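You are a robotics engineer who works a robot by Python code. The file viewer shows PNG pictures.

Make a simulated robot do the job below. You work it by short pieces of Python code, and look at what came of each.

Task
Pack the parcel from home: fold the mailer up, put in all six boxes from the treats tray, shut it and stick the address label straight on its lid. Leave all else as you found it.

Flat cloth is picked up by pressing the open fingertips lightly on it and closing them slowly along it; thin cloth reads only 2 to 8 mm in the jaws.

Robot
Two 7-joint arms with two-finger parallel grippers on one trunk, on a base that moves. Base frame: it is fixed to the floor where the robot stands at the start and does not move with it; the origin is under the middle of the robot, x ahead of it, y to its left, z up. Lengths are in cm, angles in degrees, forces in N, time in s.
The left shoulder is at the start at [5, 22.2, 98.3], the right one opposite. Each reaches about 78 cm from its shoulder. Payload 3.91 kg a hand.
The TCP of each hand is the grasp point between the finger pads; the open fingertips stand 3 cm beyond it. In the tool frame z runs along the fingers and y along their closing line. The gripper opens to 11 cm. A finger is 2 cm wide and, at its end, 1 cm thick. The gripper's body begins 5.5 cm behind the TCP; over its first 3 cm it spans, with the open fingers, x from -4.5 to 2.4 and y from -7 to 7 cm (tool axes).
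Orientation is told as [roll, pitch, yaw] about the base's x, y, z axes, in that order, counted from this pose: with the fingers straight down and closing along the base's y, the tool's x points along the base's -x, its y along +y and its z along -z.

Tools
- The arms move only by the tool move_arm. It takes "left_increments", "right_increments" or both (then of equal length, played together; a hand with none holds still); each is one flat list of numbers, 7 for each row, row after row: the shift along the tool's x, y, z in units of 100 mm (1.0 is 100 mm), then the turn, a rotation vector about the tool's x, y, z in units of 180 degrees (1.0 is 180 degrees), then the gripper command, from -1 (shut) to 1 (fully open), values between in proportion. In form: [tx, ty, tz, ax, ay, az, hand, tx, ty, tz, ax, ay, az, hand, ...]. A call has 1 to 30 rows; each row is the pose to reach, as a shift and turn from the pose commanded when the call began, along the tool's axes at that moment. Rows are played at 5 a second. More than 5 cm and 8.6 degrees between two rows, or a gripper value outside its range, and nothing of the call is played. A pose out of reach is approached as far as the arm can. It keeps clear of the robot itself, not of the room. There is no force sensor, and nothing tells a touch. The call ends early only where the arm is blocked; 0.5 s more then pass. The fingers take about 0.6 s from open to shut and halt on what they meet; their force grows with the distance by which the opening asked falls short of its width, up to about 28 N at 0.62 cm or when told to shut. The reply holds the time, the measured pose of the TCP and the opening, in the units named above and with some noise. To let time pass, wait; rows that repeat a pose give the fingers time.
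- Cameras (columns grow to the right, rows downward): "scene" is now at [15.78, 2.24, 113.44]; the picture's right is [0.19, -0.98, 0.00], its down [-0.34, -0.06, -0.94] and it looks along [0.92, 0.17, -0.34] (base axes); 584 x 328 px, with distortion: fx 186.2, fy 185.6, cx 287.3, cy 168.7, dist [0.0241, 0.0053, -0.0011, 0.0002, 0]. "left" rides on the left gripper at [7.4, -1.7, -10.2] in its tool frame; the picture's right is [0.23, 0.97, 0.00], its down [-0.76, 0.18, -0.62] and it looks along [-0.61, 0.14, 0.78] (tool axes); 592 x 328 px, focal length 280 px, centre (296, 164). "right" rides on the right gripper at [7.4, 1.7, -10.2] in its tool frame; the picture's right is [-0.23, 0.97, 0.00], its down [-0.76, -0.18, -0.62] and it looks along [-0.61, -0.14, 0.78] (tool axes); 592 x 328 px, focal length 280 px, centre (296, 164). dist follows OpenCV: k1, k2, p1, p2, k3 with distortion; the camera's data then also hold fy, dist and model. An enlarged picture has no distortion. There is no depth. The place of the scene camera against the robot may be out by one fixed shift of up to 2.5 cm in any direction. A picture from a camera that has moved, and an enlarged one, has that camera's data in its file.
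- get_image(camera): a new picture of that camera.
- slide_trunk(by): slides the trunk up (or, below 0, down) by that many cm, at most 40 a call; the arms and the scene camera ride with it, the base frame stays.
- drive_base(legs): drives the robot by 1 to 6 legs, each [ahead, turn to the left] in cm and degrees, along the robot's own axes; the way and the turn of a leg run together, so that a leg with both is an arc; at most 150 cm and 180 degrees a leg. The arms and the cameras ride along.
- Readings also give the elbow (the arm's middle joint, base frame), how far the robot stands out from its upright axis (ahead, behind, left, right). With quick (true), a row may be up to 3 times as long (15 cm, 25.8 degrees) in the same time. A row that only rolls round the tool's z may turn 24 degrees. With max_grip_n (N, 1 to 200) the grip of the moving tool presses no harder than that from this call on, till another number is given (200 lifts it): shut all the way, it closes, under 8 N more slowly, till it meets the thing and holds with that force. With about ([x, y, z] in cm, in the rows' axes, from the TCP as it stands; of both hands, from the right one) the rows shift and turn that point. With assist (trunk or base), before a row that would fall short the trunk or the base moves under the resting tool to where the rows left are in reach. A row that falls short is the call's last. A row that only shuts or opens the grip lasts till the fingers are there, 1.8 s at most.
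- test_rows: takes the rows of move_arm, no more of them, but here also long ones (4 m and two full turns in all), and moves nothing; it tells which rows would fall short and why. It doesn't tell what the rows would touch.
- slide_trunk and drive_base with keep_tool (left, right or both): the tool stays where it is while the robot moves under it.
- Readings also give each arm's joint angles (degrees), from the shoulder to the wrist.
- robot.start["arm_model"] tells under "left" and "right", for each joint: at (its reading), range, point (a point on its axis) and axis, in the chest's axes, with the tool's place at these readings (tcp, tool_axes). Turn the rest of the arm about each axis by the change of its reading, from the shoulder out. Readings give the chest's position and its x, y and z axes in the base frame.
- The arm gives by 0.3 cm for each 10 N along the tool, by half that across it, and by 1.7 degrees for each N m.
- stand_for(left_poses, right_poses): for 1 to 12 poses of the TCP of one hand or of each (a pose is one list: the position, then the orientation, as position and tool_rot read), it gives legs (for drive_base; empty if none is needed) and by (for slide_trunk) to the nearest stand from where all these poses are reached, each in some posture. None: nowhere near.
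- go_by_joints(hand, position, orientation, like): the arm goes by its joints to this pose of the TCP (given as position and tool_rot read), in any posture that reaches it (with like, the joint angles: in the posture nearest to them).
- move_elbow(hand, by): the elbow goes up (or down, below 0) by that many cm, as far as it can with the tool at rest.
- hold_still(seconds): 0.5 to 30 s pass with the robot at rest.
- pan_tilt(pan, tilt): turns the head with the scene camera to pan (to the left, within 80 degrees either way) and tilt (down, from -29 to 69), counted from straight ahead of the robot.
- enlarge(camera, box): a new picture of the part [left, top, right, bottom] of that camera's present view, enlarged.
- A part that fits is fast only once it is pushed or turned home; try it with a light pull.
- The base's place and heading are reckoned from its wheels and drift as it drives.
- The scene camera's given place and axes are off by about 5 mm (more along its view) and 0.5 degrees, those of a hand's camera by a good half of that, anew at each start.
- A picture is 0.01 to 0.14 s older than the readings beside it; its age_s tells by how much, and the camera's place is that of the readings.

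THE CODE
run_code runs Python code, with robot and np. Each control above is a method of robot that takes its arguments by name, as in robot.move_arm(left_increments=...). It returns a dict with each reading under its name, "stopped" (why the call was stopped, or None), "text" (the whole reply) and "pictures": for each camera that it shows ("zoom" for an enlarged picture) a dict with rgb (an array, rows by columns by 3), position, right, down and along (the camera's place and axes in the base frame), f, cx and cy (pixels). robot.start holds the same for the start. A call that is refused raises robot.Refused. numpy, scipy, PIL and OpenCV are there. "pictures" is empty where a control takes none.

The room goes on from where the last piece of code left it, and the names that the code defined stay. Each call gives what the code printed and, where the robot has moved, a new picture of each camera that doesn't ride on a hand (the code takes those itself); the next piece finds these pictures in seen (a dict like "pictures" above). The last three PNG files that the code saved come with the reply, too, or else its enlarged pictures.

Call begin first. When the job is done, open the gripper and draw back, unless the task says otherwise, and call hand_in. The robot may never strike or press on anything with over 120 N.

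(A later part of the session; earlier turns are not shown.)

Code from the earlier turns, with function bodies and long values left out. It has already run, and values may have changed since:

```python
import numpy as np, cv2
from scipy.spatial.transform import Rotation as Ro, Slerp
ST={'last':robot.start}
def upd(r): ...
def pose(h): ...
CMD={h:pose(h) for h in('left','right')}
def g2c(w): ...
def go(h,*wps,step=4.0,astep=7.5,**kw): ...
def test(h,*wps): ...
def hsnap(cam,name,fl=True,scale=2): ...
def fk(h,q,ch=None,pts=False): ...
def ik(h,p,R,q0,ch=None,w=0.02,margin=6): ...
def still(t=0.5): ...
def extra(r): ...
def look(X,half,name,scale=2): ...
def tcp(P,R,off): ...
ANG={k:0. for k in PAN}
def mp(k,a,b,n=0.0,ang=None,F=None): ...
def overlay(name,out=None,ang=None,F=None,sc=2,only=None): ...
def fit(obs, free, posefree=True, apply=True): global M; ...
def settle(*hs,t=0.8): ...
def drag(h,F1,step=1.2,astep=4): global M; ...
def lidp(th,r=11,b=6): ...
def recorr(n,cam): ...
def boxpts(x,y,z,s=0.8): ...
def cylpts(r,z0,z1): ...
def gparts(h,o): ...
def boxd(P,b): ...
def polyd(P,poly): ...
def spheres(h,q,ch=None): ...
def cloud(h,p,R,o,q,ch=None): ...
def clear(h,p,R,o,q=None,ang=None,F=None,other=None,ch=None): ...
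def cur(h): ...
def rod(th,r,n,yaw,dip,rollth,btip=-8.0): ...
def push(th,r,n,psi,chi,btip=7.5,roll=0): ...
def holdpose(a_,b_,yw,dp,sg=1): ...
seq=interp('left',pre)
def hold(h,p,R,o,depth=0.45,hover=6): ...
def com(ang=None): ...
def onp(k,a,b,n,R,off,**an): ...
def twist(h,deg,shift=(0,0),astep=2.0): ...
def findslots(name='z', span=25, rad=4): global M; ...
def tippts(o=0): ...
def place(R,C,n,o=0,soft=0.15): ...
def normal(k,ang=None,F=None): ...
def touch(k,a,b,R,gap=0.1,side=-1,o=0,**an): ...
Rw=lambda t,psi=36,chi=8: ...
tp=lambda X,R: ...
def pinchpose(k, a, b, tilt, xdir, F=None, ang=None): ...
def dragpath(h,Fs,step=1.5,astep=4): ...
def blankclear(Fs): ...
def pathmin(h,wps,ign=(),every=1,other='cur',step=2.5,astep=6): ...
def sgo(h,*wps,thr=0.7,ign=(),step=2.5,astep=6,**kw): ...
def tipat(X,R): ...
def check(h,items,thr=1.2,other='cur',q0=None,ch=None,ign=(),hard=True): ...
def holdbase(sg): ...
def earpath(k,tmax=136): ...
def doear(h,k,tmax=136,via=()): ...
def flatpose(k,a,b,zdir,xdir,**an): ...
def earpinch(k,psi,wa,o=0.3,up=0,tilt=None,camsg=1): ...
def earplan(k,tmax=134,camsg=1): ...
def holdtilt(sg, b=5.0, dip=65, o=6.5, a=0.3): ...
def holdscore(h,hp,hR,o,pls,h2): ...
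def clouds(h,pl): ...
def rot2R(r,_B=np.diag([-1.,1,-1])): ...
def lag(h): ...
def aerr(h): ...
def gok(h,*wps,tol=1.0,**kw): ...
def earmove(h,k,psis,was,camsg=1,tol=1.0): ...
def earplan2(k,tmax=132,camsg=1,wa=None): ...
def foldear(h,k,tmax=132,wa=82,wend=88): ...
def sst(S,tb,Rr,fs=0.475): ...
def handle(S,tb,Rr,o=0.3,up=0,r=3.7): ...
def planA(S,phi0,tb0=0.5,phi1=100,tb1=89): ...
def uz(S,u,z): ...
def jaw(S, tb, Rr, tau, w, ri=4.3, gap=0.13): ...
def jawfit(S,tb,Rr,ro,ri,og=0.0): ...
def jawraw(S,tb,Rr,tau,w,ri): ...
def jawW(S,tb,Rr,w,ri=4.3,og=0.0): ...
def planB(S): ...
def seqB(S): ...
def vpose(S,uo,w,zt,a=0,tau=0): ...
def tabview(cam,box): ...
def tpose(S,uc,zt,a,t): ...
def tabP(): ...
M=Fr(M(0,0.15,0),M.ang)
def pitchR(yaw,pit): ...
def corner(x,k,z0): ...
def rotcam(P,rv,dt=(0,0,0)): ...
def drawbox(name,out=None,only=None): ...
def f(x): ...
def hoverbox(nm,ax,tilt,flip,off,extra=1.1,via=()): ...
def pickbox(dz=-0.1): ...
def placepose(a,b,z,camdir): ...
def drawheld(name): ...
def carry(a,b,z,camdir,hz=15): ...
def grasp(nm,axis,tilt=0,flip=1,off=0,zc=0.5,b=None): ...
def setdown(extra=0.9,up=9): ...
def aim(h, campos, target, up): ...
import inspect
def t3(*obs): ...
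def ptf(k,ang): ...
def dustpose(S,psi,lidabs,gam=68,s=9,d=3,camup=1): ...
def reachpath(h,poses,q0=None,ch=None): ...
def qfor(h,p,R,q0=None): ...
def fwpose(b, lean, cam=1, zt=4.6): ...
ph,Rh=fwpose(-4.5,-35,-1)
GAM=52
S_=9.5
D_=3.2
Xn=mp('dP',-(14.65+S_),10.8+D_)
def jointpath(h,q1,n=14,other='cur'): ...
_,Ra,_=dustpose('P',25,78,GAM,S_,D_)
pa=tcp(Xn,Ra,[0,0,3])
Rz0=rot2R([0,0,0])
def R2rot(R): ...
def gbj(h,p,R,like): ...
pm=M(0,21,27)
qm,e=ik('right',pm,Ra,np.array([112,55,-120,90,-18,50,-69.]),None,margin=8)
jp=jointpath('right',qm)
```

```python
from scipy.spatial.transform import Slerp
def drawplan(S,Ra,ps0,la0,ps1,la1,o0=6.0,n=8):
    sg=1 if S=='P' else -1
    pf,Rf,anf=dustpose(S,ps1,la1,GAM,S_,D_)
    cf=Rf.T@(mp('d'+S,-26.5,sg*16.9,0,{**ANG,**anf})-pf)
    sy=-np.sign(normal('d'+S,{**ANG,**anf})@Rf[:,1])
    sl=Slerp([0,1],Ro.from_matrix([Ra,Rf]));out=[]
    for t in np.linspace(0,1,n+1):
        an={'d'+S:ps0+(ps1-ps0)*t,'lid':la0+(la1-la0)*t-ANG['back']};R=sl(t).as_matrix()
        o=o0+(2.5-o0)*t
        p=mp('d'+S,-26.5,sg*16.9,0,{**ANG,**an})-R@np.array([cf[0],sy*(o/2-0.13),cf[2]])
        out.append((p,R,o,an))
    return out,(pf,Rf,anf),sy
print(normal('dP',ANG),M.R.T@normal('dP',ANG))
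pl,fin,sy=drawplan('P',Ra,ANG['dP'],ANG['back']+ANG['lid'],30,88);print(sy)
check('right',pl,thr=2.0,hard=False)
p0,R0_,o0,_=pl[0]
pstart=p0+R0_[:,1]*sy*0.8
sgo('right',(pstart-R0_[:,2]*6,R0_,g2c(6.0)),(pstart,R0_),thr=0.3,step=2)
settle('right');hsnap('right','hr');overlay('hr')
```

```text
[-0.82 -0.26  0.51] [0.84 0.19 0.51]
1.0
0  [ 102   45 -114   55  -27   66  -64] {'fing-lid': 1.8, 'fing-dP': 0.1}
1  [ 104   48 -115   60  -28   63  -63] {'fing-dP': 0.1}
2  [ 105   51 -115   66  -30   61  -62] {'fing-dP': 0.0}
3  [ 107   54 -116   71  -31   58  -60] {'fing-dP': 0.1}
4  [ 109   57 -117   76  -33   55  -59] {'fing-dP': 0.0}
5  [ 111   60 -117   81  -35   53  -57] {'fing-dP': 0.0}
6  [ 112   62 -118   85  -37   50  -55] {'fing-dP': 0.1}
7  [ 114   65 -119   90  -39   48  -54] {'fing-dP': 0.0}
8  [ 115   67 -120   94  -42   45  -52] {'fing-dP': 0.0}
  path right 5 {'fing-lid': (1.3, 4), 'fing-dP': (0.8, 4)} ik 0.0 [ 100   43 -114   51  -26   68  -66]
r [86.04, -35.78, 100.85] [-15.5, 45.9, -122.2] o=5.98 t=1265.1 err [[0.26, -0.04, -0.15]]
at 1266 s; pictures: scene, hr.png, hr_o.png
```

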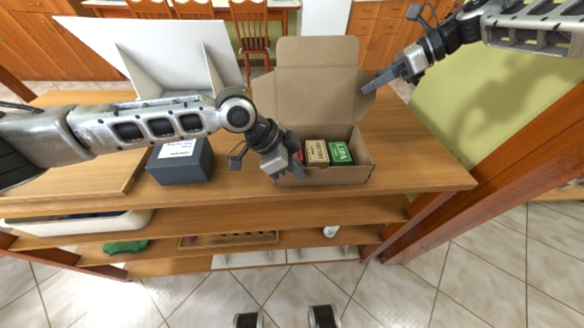

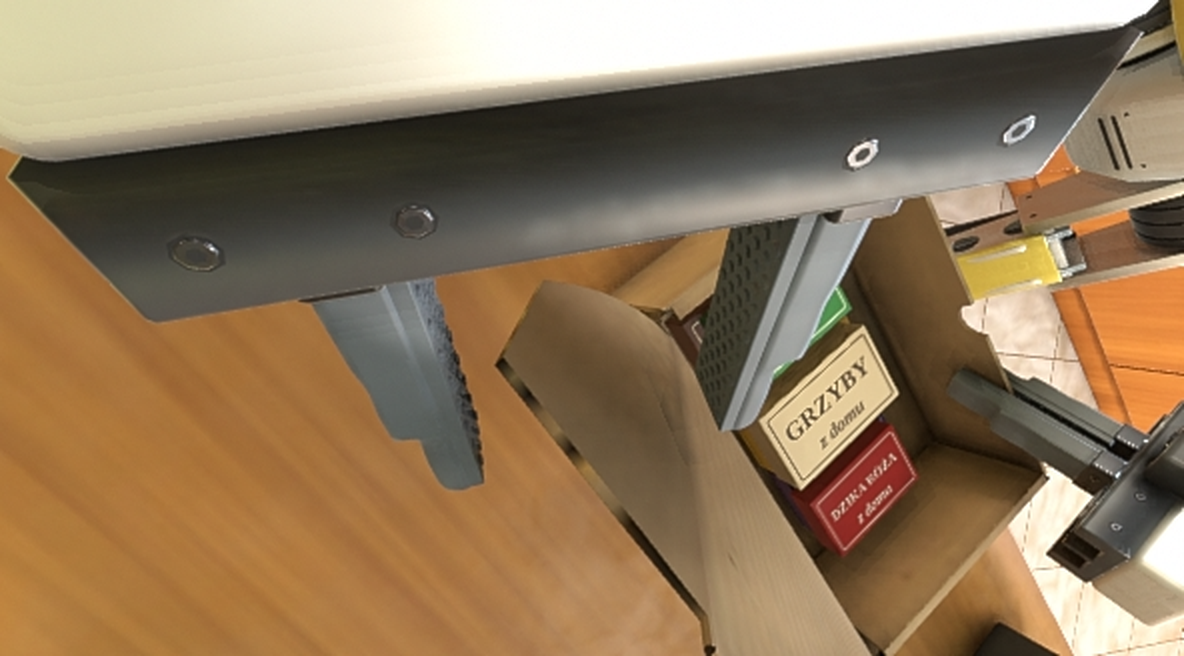

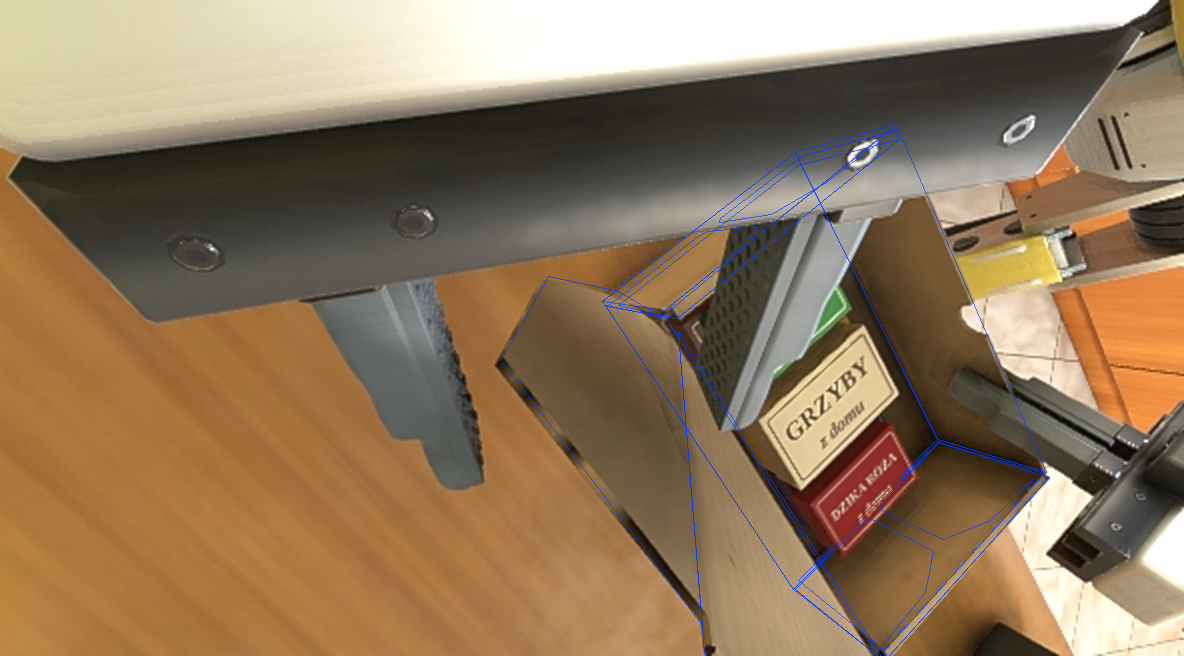

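```python
gok('right',*[(p,R,g2c(o),2) for p,R,o,an in pl])
still(0.5)
A1={**ANG,**pl[-1][3]}
print(ST['last']['left_opening'],M.R.T@lag('left'))
hsnap('right','hr');overlay('hr',ang=A1)
look(M(-5,3,16),20,'z1');overlay('z1',ang=A1)
```

```text
right M [-4.4  14.93 19.16] lag [-0.12 -0.13  0.07] aerr 0.5 o 2.54
0.3 [-0.03 -0.02  0.  ]
at 1271 s; pictures: scene, hr_o.png, z1.png, z1_o.png
```

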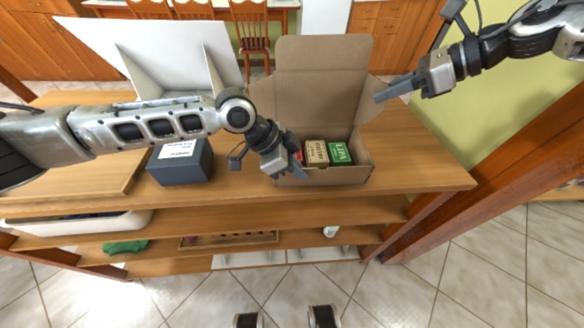

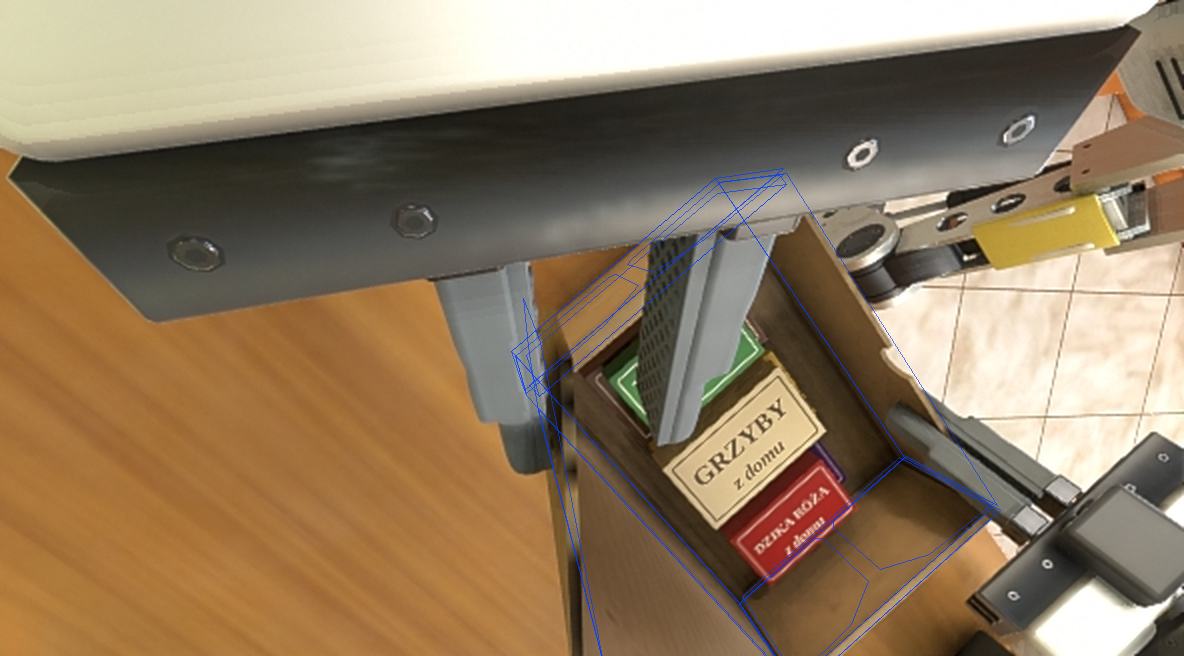

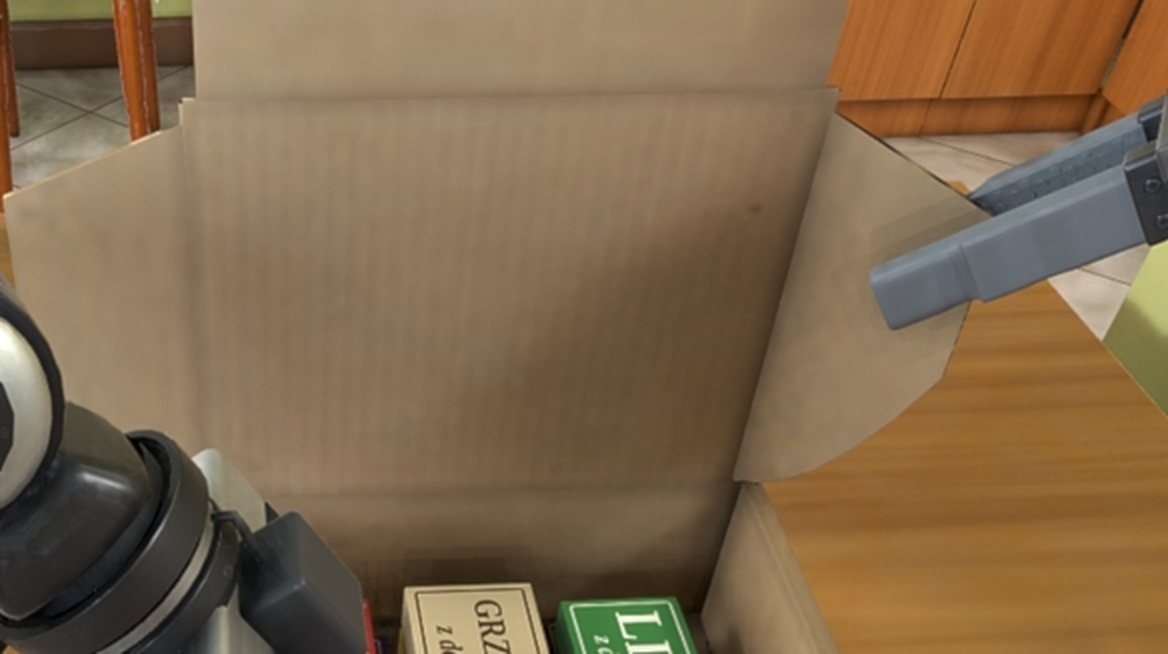

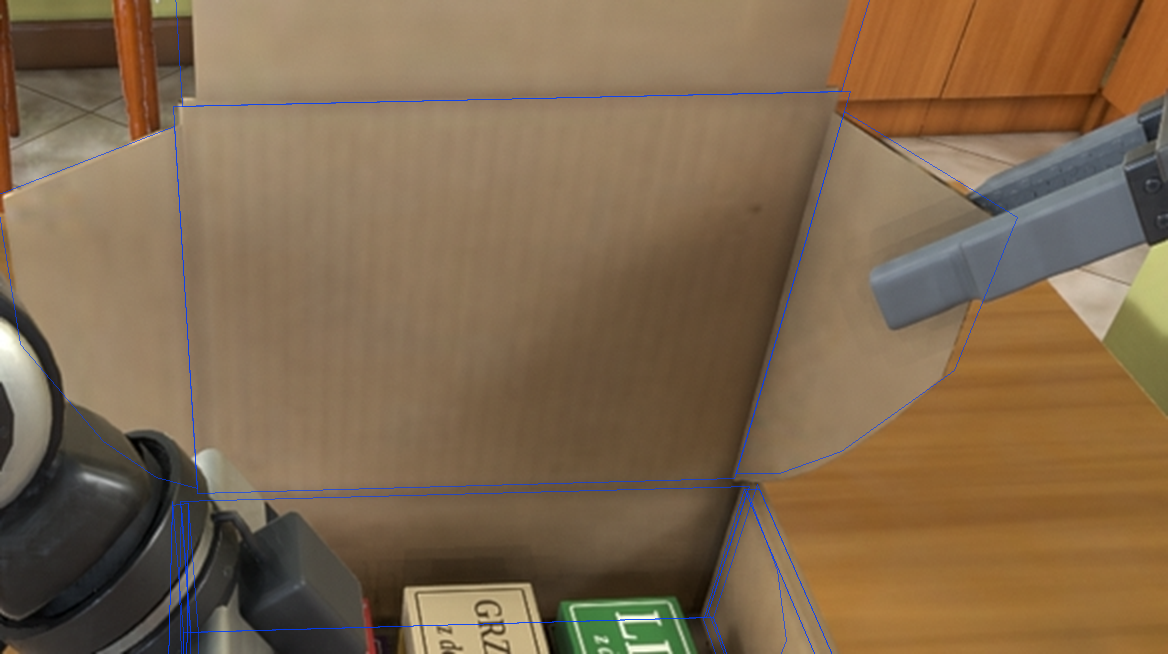

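```python
pf,Rf,anf=fin
gok('right',(pf+Rf[:,1]*sy*(-0.5),Rf,g2c(1.3),2),(pf,Rf,g2c(0.5),2))
go('right',(None,None,-1),max_grip_n=14);still(0.3)
print('open',ST['last']['right_opening'],'lag',M.R.T@lag('right'),M.R.T@lag('left'))
seq=[(ps,np.interp(ps,[30,70],[88,95])) for ps in range(35,91,5)]
gok('right',*[dustpose('P',ps,la,GAM,S_,D_)[:2] for ps,la in seq],astep=6)
still(0.3)
A1={**ANG,**dustpose('P',*seq[-1])[2]}
print('open',ST['last']['right_opening'],ST['last']['left_opening'],M.R.T@lag('left'),ST['last']['right_joint angles'])
hsnap('left','hl');overlay('hl',ang=A1)
hsnap('right','hr');overlay('hr',ang=A1)
look(M(-5,3,16),20,'z1');overlay('z1',ang=A1)
```

```text
right M [-5.5  15.45 19.15] lag [-0.25 -0.17  0.09] aerr 0.5 o 0.51
r [78.05, -36.39, 103.23] [-3.6, 50.7, -118.4] o=0.26 t=1272.8 err [[0.07, 0.17, 0.14]]
Traceback (most recent call last):
  File "code201", line 3, in <module>
    go('right',(None,None,-1),max_grip_n=14);still(0.3)
                                             ~~~~~^^^^^
  File "code19", line 3, in still
    return upd(robot.hold_still(seconds=t))
               ~~~~~~~~~~~~~~~~^^^^^^^^^^^
Refused: 0.3 is not a number from 0.5 to 30
at 1273 s; pictures: scene
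```

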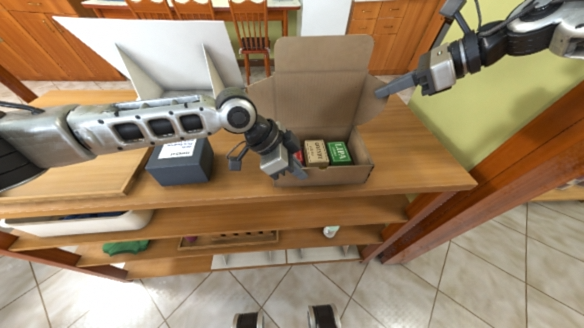

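```python
seq=[(ps,np.interp(ps,[30,70],[88,95])) for ps in range(35,91,5)]
gok('right',*[dustpose('P',ps,la,GAM,S_,D_)[:2] for ps,la in seq],astep=6)
still(0.5)
A1={**ANG,**dustpose('P',*seq[-1])[2]}
print('open',ST['last']['right_opening'],ST['last']['left_opening'],M.R.T@lag('left'),M.R.T@lag('right'),ST['last']['right_joint angles'])
hsnap('left','hl');overlay('hl',ang=A1)
hsnap('right','hr');overlay('hr',ang=A1)
look(M(-5,3,16),20,'z1');overlay('z1',ang=A1)
```

```text
right M [-1.07 10.48 18.72] lag [ 0.03 -0.32  0.28] aerr 0.1 o 0.26
open 0.26 0.3 [-0.15 -0.15 -0.04] [ 0.04 -0.32  0.28] [111.5, 59.4, -115.3, 130.9, -145.1, 67.7, 90.1]
at 1276 s; pictures: scene, hr_o.png, z1.png, z1_o.png
```

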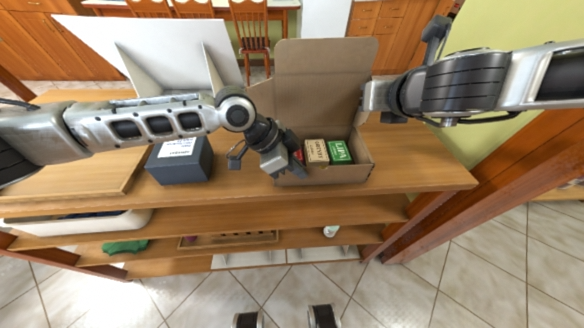

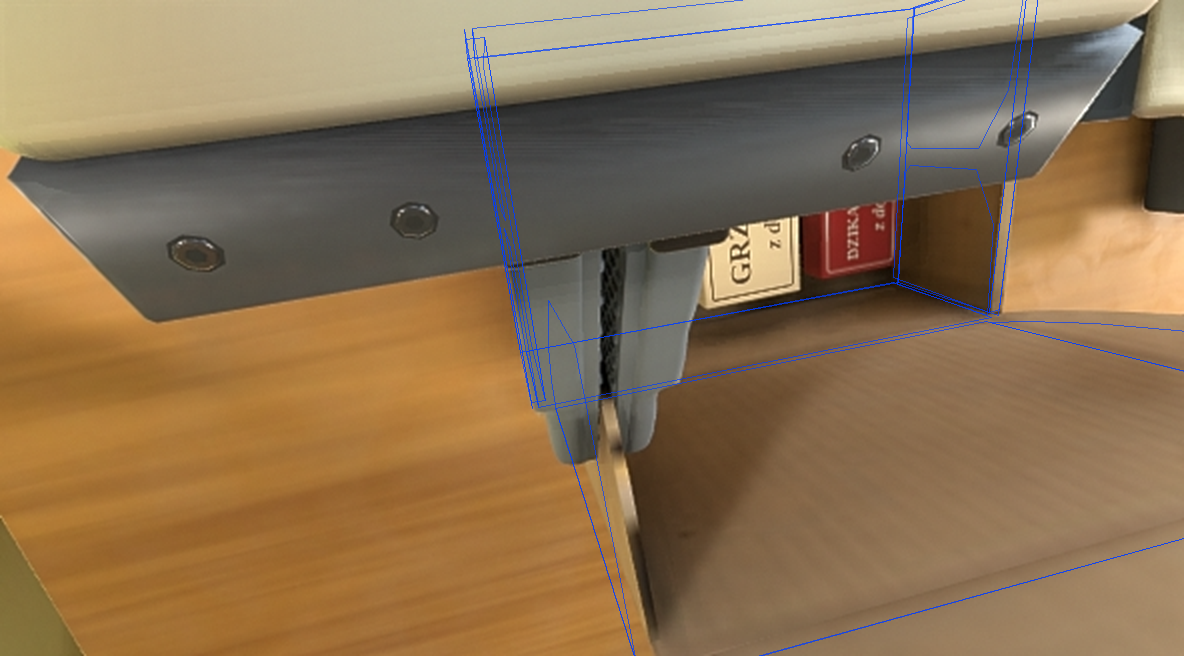

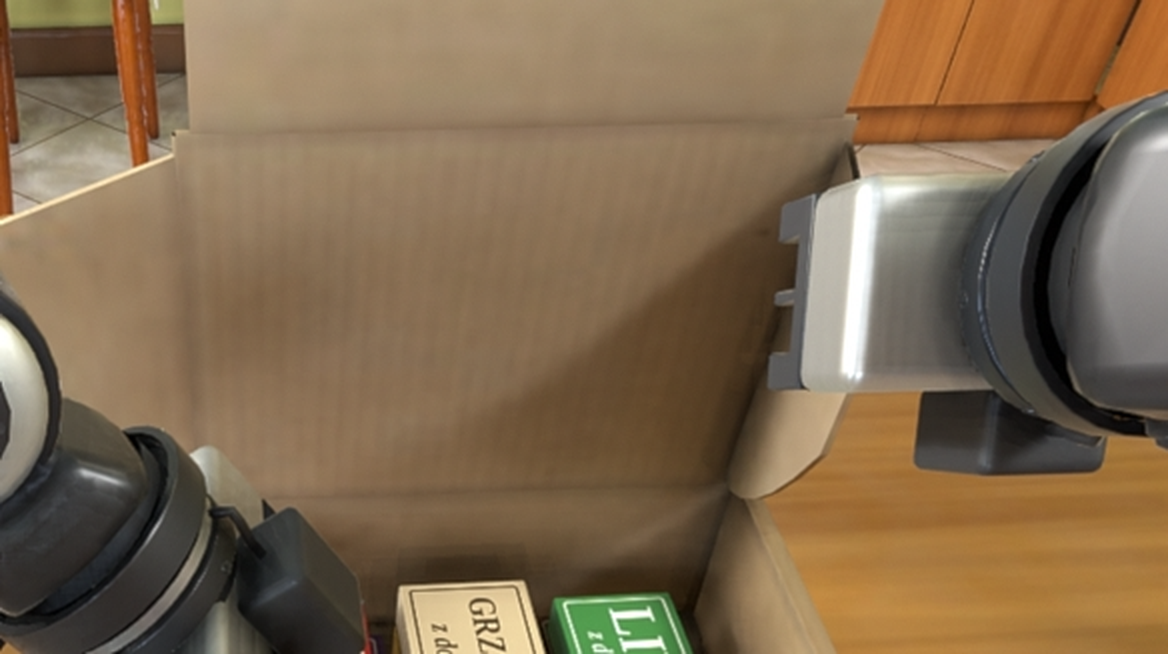

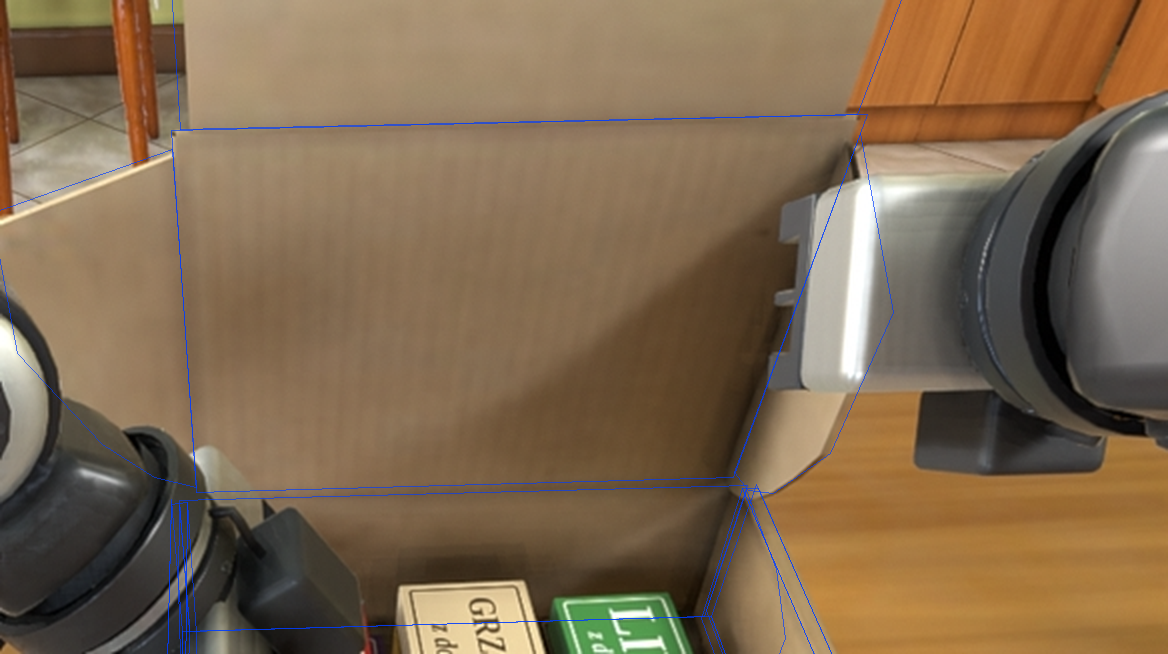

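```python
seq=[(ps,95) for ps in list(range(95,131,5))+[132]]
check('right',[dustpose('P',ps,la,GAM,S_,D_)[:2]+(0.3,dustpose('P',ps,la)[2]) for ps,la in seq[1::2]+seq[-1:]],thr=3,ign=('fing-dP',))
gok('right',*[dustpose('P',ps,la,GAM,S_,D_)[:2] for ps,la in seq],astep=6)
still(0.5)
A1={**ANG,**dustpose('P',*seq[-1])[2]}
print('open',ST['last']['right_opening'],ST['last']['left_opening'],M.R.T@lag('left'),M.R.T@lag('right'),aerr('right'),ST['last']['right_joint angles'])
hsnap('left','hl');overlay('hl',ang=A1)
hsnap('right','hr');overlay('hr',ang=A1)
look(M(-5,3,16),20,'z1');overlay('z1',ang=A1)
```

```text
0  [ 110   52 -114  129 -143   80  101] {'fing-lid': 2.2}
1  [ 108   44 -112  125 -139   90  109] {'fing-lid': 1.9}
2  [ 107   37 -109  120 -135   98  116] {'fing-lid': 1.6}
3  [ 105   30 -107  112 -130  105  122] {'fing-lid': 1.1, 'body-tuck': 2.5}
4  [ 105   29 -107  111 -129  106  123] {'fing-lid': 1.1, 'body-lid': 2.9, 'body-tuck': 2.2}
   right M [-2.44  6.74 18.72] lag [ 0.08 -0.34  0.16] aerr 0.1 o 0.26
open 0.26 0.3 [-0.13 -0.13 -0.03] [ 0.09 -0.33  0.16] 0.19575834792081714 [107.9, 27.9, -110.6, 110.4, -126.5, 103.8, 125.1]
at 1279 s; pictures: scene, hr_o.png, z1.png, z1_o.png
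```

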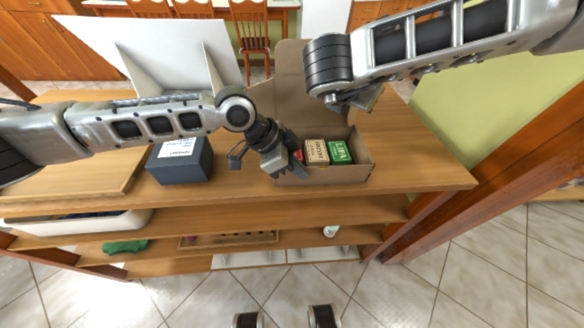

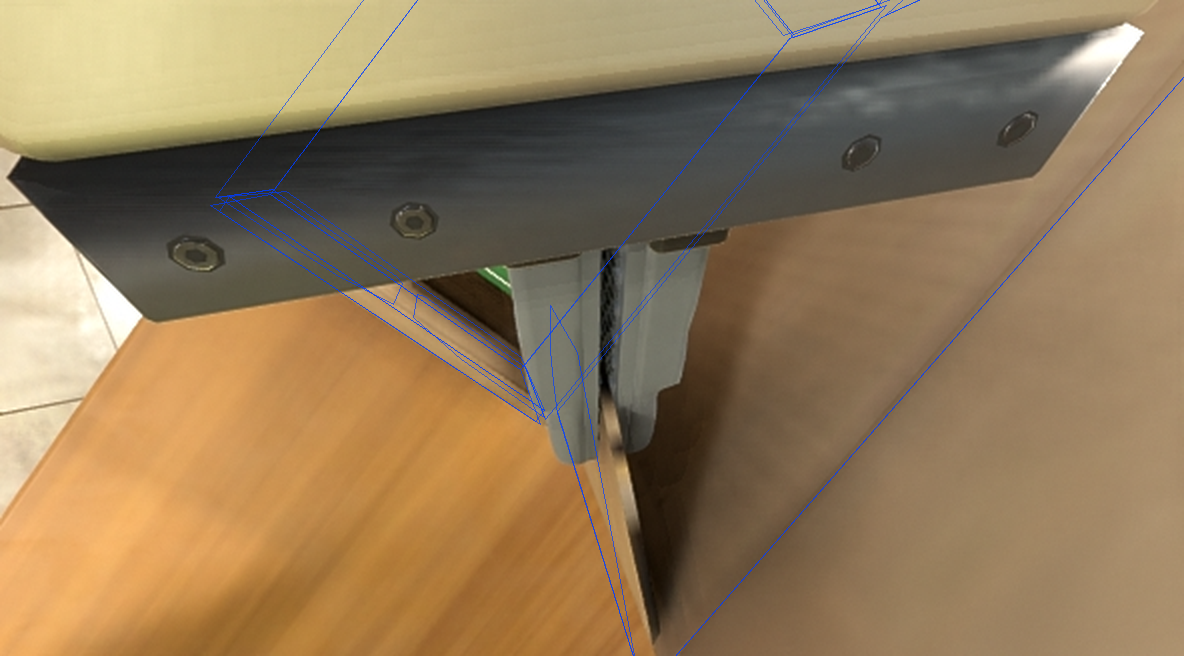

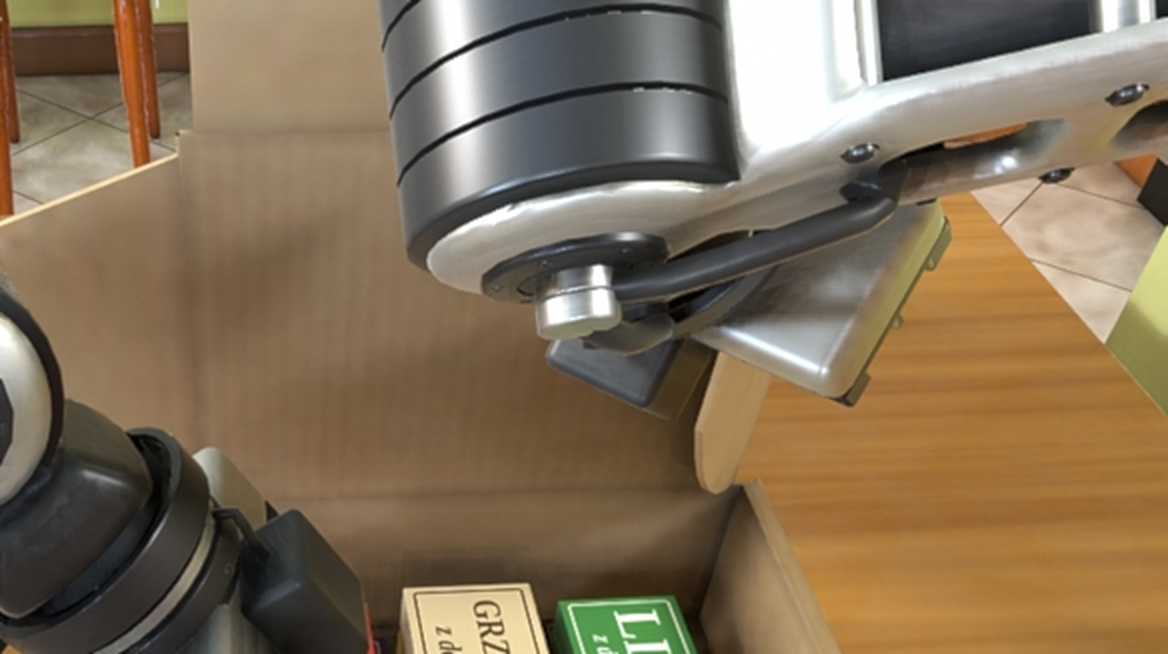

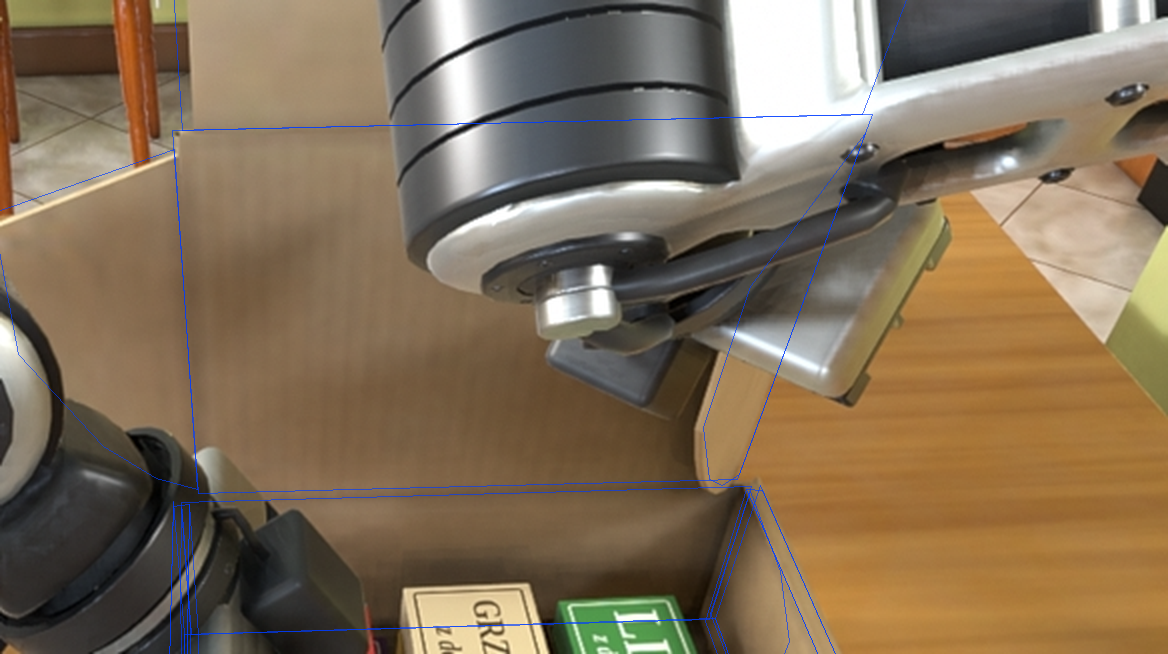

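```python
seq=[(ps,95) for ps in range(126,95,-6)]
gok('right',*[dustpose('P',ps,la,GAM,S_,D_)[:2] for ps,la in seq],astep=6)
seq=[(97,la) for la in (100,105,110,115,120)]
check('right',[dustpose('P',ps,la,GAM,S_,D_)[:2]+(0.3,dustpose('P',ps,la)[2]) for ps,la in seq],thr=3,ign=('fing-dP','fing-lid'),hard=False)
for n in range(1,6): print(seq[n-1],test('right',*[dustpose('P',ps,la,GAM,S_,D_)[:2] for ps,la in seq[:n]]))
```

```text
right M [-1.12  9.91 18.61] lag [ 0.01 -0.3   0.17] aerr 0.2 o 0.26
0  [ 111   54 -120  134 -154   78  105] {}
1  [ 117   50 -132  136 -162   79  117] {}
2 IKERR 1.2 [ 125   37 -145  137 -162   82  133] {}
3 IKERR 2.5 [ 122   32 -145  137 -162   91  139] {}
4 IKERR 3.6 [ 118   26 -145  137 -162   99  144] {}
(97, 100) every row is in reach
(97, 105) every row is in reach
(97, 110) right hand would fall short: row 3 (row 3: joint 3, 5 at its end (1 is at the shoulder); short by 0.5 cm and 2.0 degrees; another posture of the arm reaches the last pose; with assist the robot looks for a place from which the rows are in reach)
(97, 115) right hand would fall short: row 3, 4 (row 3: joint 3, 5 at its end (1 is at the shoulder); short by 0.5 cm and 2.0 degrees; another posture of the arm reaches the last pose; with assist the robot looks for a place from which the rows are in reach)
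(97, 120) right hand would fall short: row 3, 4, 5 (row 3: joint 3, 5 at its end (1 is at the shoulder); short by 0.5 cm and 2.0 degrees; another posture of the arm reaches the last pose; with assist the robot looks for a place from which the rows are in reach)
at 1280 s; pictures: scene
```

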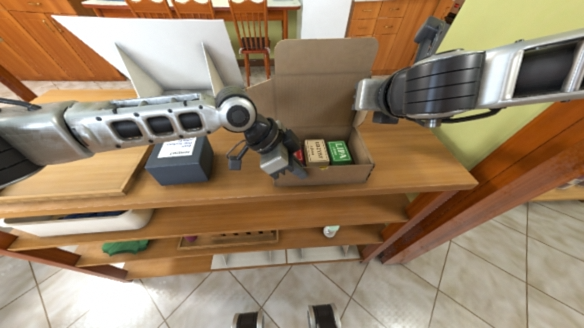

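```python
seq=[(96,99),(95,103),(94,99),(92,94),(91,89),(90,84),(90,80)]
gok('right',*[dustpose('P',ps,la,GAM,S_,D_)[:2] for ps,la in seq],astep=4)
still(0.5)
go('right',(None,None,g2c(1.0),3),(None,None,g2c(3.0),3),max_grip_n=200)
p_,R_=CMD['right']
gok('right',(p_-R_[:,2]*6,R_),step=2)
settle('right')
A1={**ANG,'dP':90,'lid':-12}
hsnap('left','hl');overlay('hl',ang=A1)
hsnap('right','hr');overlay('hr',ang=A1)
look(M(-5,3,16),20,'z1');overlay('z1',ang=A1)
```

```text
right M [-4.17 10.53 19.97] lag [-0.05 -0.27  0.21] aerr 0.3 o 0.26
r [76.64, -31.64, 103.81] [-0.3, 41.6, -175.7] o=3.04 t=1285.8 err [[0.16, 0.2, 0.02]]
   right M [-0.09 10.59 24.52] lag [ 0.02 -0.21  0.3 ] aerr 0.5 o 3.04
at 1288 s; pictures: scene, hr_o.png, z1.png, z1_o.png
```

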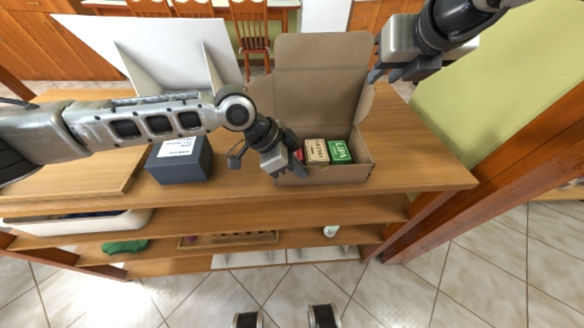

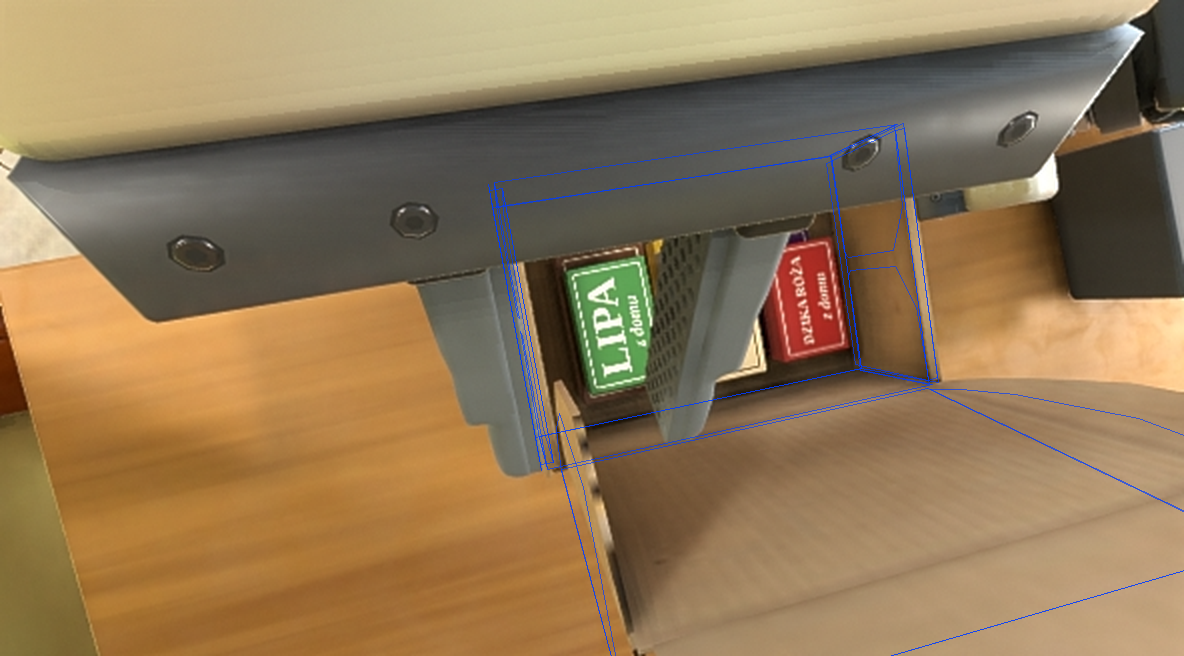

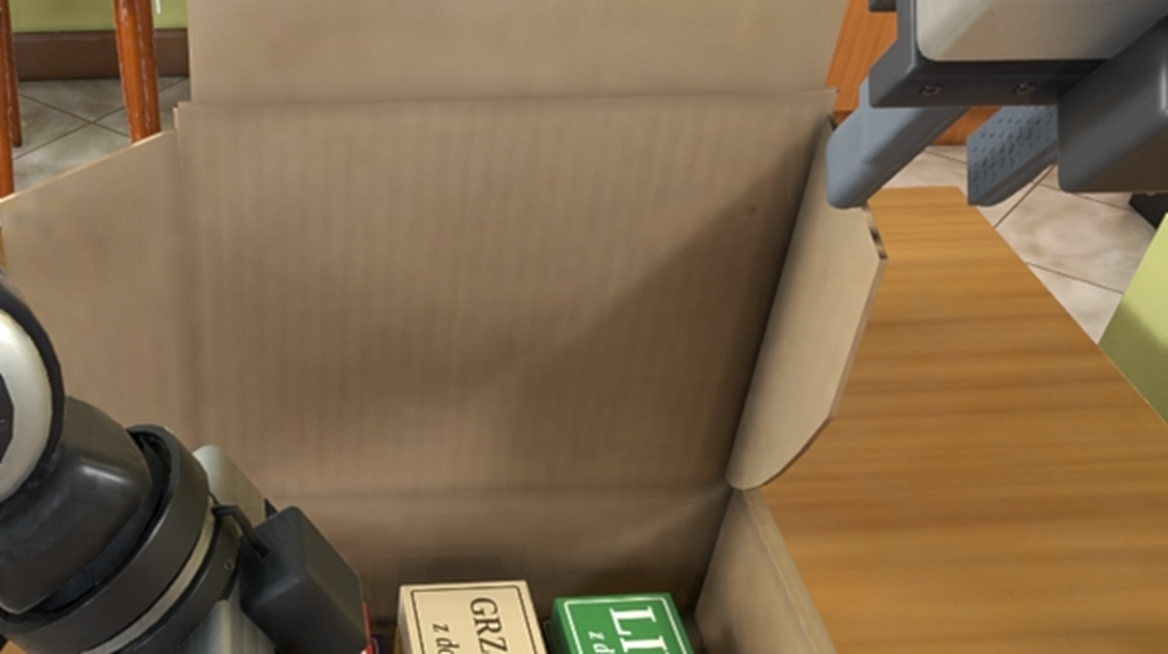

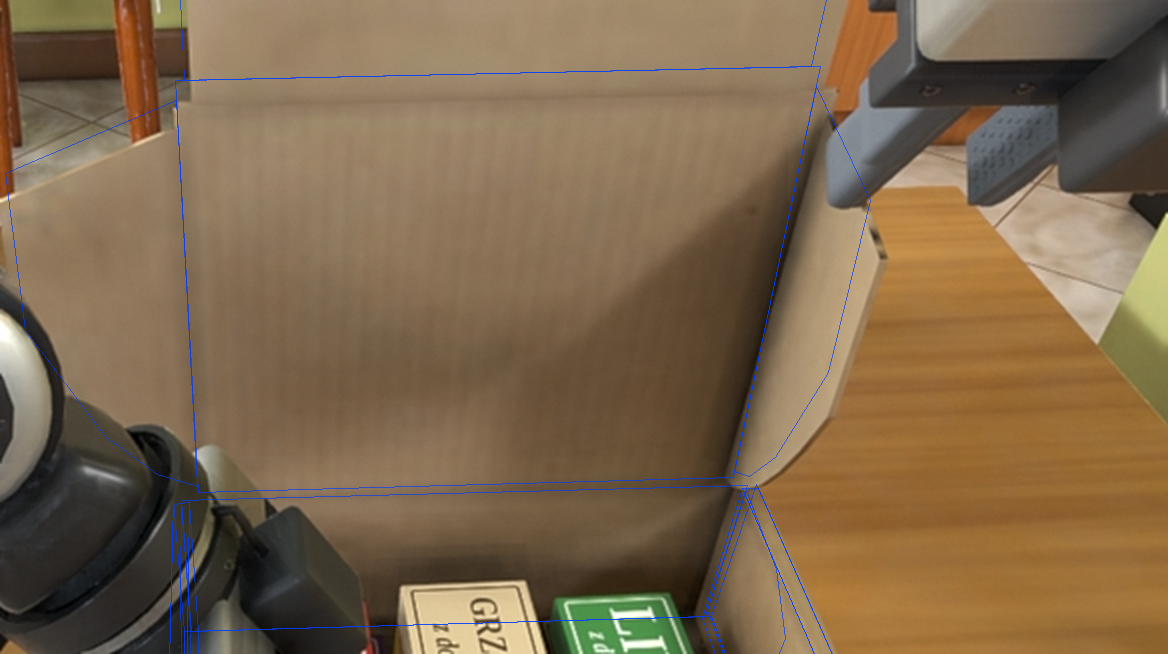

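```python
ANG.update({'dP':90,'lid':-4})
obs=[('z1',177,105,'lid',-29.3,-10.8),('z1',835,91,'lid',-29.3,10.8),('z1',883,259,'dP',-26.5,16.9),('z1',833,416,'dP',-21.1,16.9),('z1',730,481,'lid',-14.65,10.8),('hr',558,382,'dP',-21.1,16.9),('hr',928,389,'lid',-14.65,-10.8)]
fit(obs,['lid','dP'],posefree=False,apply=False)
fit(obs,['lid','dP'],posefree=True,apply=False)
overlay('hl',ang=ANG);overlay('z1');overlay('hr')
```

```text
Fr([ 71.51 -21.41  84.03],184.55) {'lid': -2.5, 'dP': 90.7} res cm [0.17 0.41 0.07 0.13 0.19 0.18 0.06]
Fr([ 71.49 -21.28  84.03],184.52) {'lid': -2.5, 'dP': 89.6} res cm [0.26 0.31 0.06 0.13 0.12 0.19 0.09]
at 1288 s; pictures: hl_o.png, z1_o.png, hr_o.png
```

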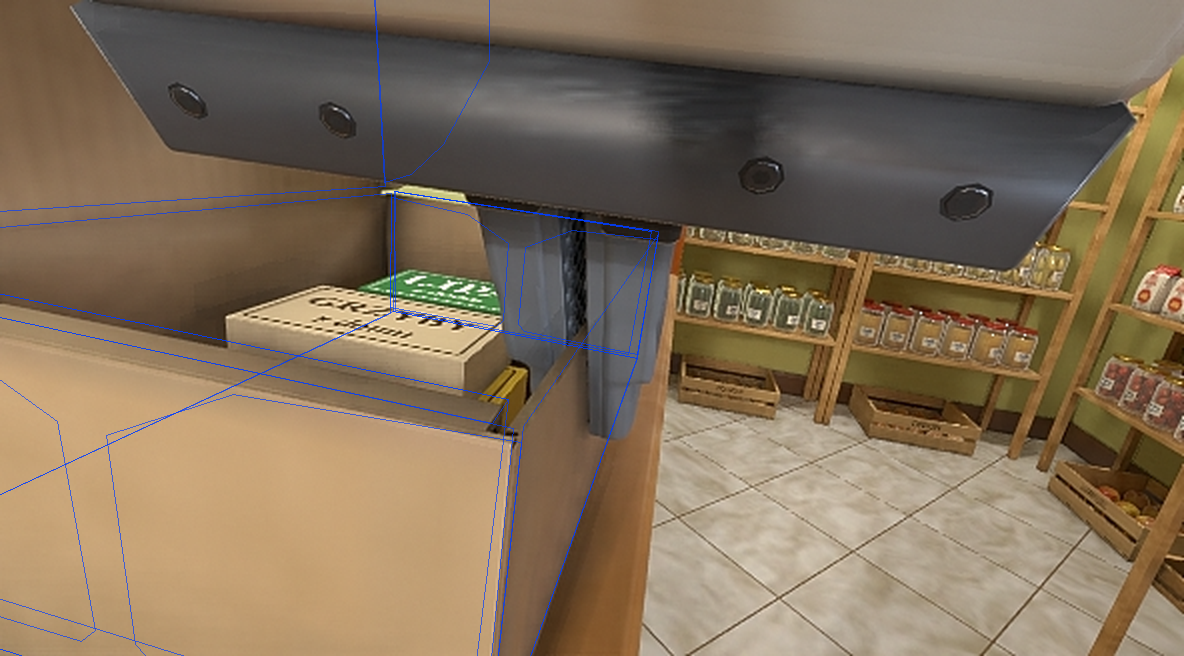

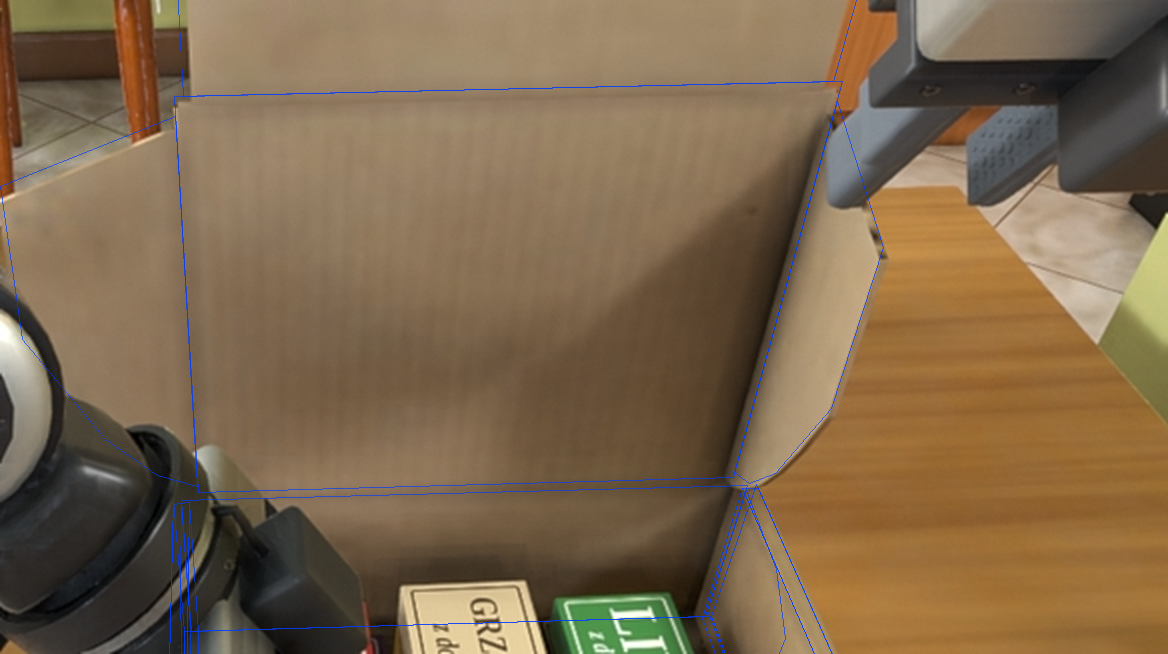

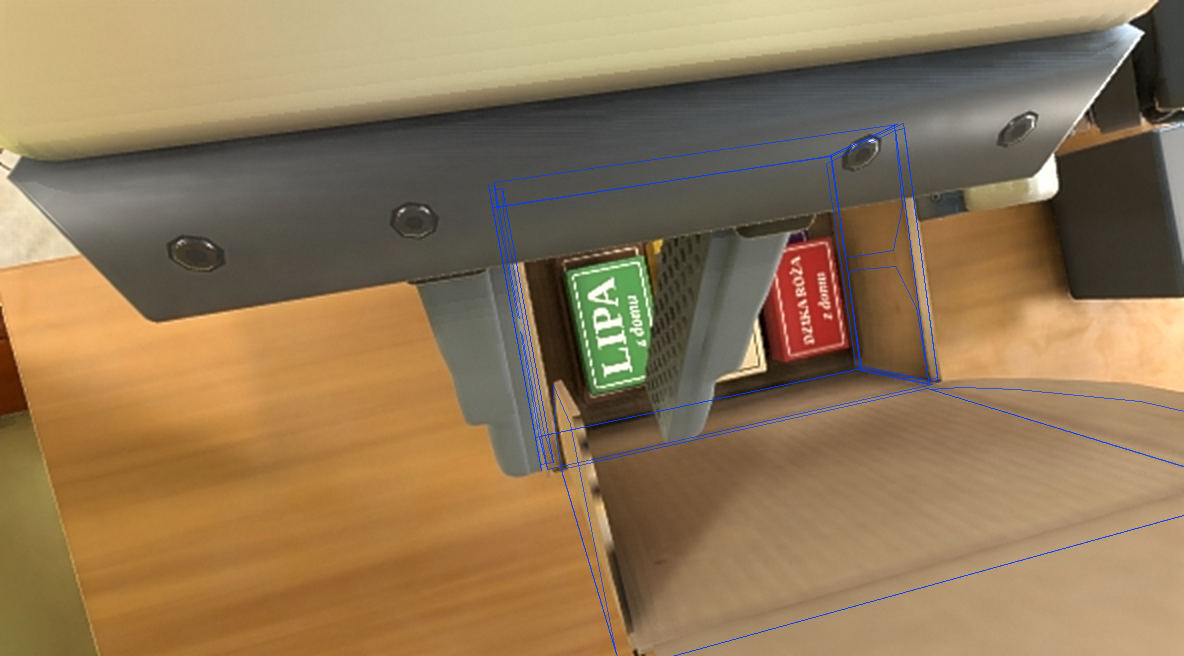

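```python
ANG.update({'dP':90.3,'lid':-2.5,'off_lid':0.3})
go('left',(None,None,g2c(2.4),3),max_grip_n=200)
gok('left',(ph-Rh[:,2]*9,Rh),step=2)
la0=ANG['back']+ANG['lid']
pr,Rr=fwpose(4.5,35,1)
qr=check('right',[(pr-Rr[:,2]*9,Rr,3.0),(pr,Rr,2.4)],thr=2.5,hard=False,q0=[95,65,-100,112,-71,56,130])
oth=cloud('right',pr,Rr,0.3,qr)
for gam in (45,52):
    its=[]
    for ps,la in ((0,87),(12,87),(25,88),(45,90),(65,93),(85,95),(105,95),(120,95),(132,95)):
        p,R,an=dustpose('N',ps,la,gam,s=9.5,d=3.2);its.append((p,R,0.3,an))
    check('left',its,thr=2.5,other=oth,hard=False,ign=('fing-dN','fing-lid'),q0=[100,20,-110,60,0,60,-60])
print(ST['last']['left_joint angles'],ST['last']['right_joint angles'],ST['last']['chest position'])
```

```text
l [63.43, -16.06, 91.03] [-0.1, -34.9, -85.3] o=2.38 t=1288.6 err [[-0.07, -0.11, -0.06]]
   left M [  7.49 -11.4   14.43] lag [-0.06 -0.01  0.  ] aerr 0.2 o 2.38
0  [ 97  72 -98 111 -60  66 125] {}
1  [  89   64 -102  112  -69   52  129] {'fing-front': 1.1}
0  [ 106   19 -120   55  -18   66  -76] {}
1  [ 113   24 -125   72  -19   49  -63] {}
2  [ 122   25 -134   86  -19   31  -50] {}
3  [ 135   17 -145  102  -50    8    5] {}
4  [ 124   22 -125  111 -122   40   83] {}
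5  [ 123   11 -122  110 -122   60  106] {}
6  [ 121   -1 -119   99 -112   74  117] {}
7  [ 118   -9 -118   86 -104   84  122] {}
8  [ 115  -15 -117   73  -99   90  125] {'body-tuck': 1.5}
0  [ 103   22 -116   57  -15   64  -79] {}
1  [ 109   28 -121   74  -16   46  -68] {}
2  [ 119   30 -131   89  -16   26  -57] {}
3  [ 109   37 -112  106 -108   29   37] {}
4  [ 102   32 -104  115 -138   55   77] {}
5  [ 101   19 -103  113 -142   80   98] {}
6  [  99    5 -100  101 -137   97  110] {}
7  [  97   -4  -99   87 -133  106  116] {}
8  [  96  -12  -98   73 -131  111  119] {'body-tuck': 2.2}
[85.6, 34.8, -83.9, 106.0, 101.3, -62.2, -24.6] [128.2, 55.8, -115.0, 122.7, -108.2, 69.5, 73.0] [22.25, -15.92, 113.72]
at 1290 s; pictures: scene
```

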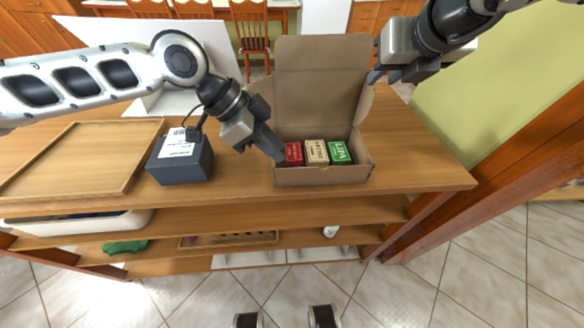

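```python
GAM=50
pn,Rn,ann=dustpose('N',-1,87,GAM,S_,D_)
p_,R_=CMD['left']
sgo('left',(M(7,-17,24),R_))
pm=M(1,-22,29)
qm,e=ik('left',pm,Rn,np.array([105,30,-115,70,-18,60,-75.]),None,margin=8);print(qm.round(),e)
jp=jointpath('left',qm);print(jp)
assert all(v[0]>3 for v in jp.values())
gbj('left',pm,Rn,qm)
w=[(M(6,13,22),Slerp([0,1],Ro.from_matrix([CMD['right'][1],Rr]))(0.45).as_matrix(),g2c(3)),(pr-Rr[:,2]*11,Rr)]
print(pathmin('right',w));print(test('right',*w,(pr,Rr)))
```

```text
path left 5 {} ik 0.0 [ 94  42 -76 104 114 -74 -29]
l [63.21, -4.99, 108.01] [-0.1, -34.9, -85.3] o=2.38 t=1291.6 err [[0.03, 0.02, -0.02]]
[ 121.   42. -116.   84.  -21.   66.  -66.] 0.00010947898696172427
{'fing-lid': (6.3, np.float64(0.15)), 'fing-tuck': (4.3, np.float64(0.23)), 'fing-dN': (5.8, np.float64(0.15))}
None  [122.6, 41.3, -117.8, 83.6, -19.2, 66.2, -67.1] lag [-0.15  0.06 -0.07] 0.2396816509203757
({}, np.float64(0.0), array([ 115.92,   71.69, -116.3 ,  110.09,  -53.64,   65.33,  121.18]), 20)
every row is in reach
at 1295 s; pictures: scene
```

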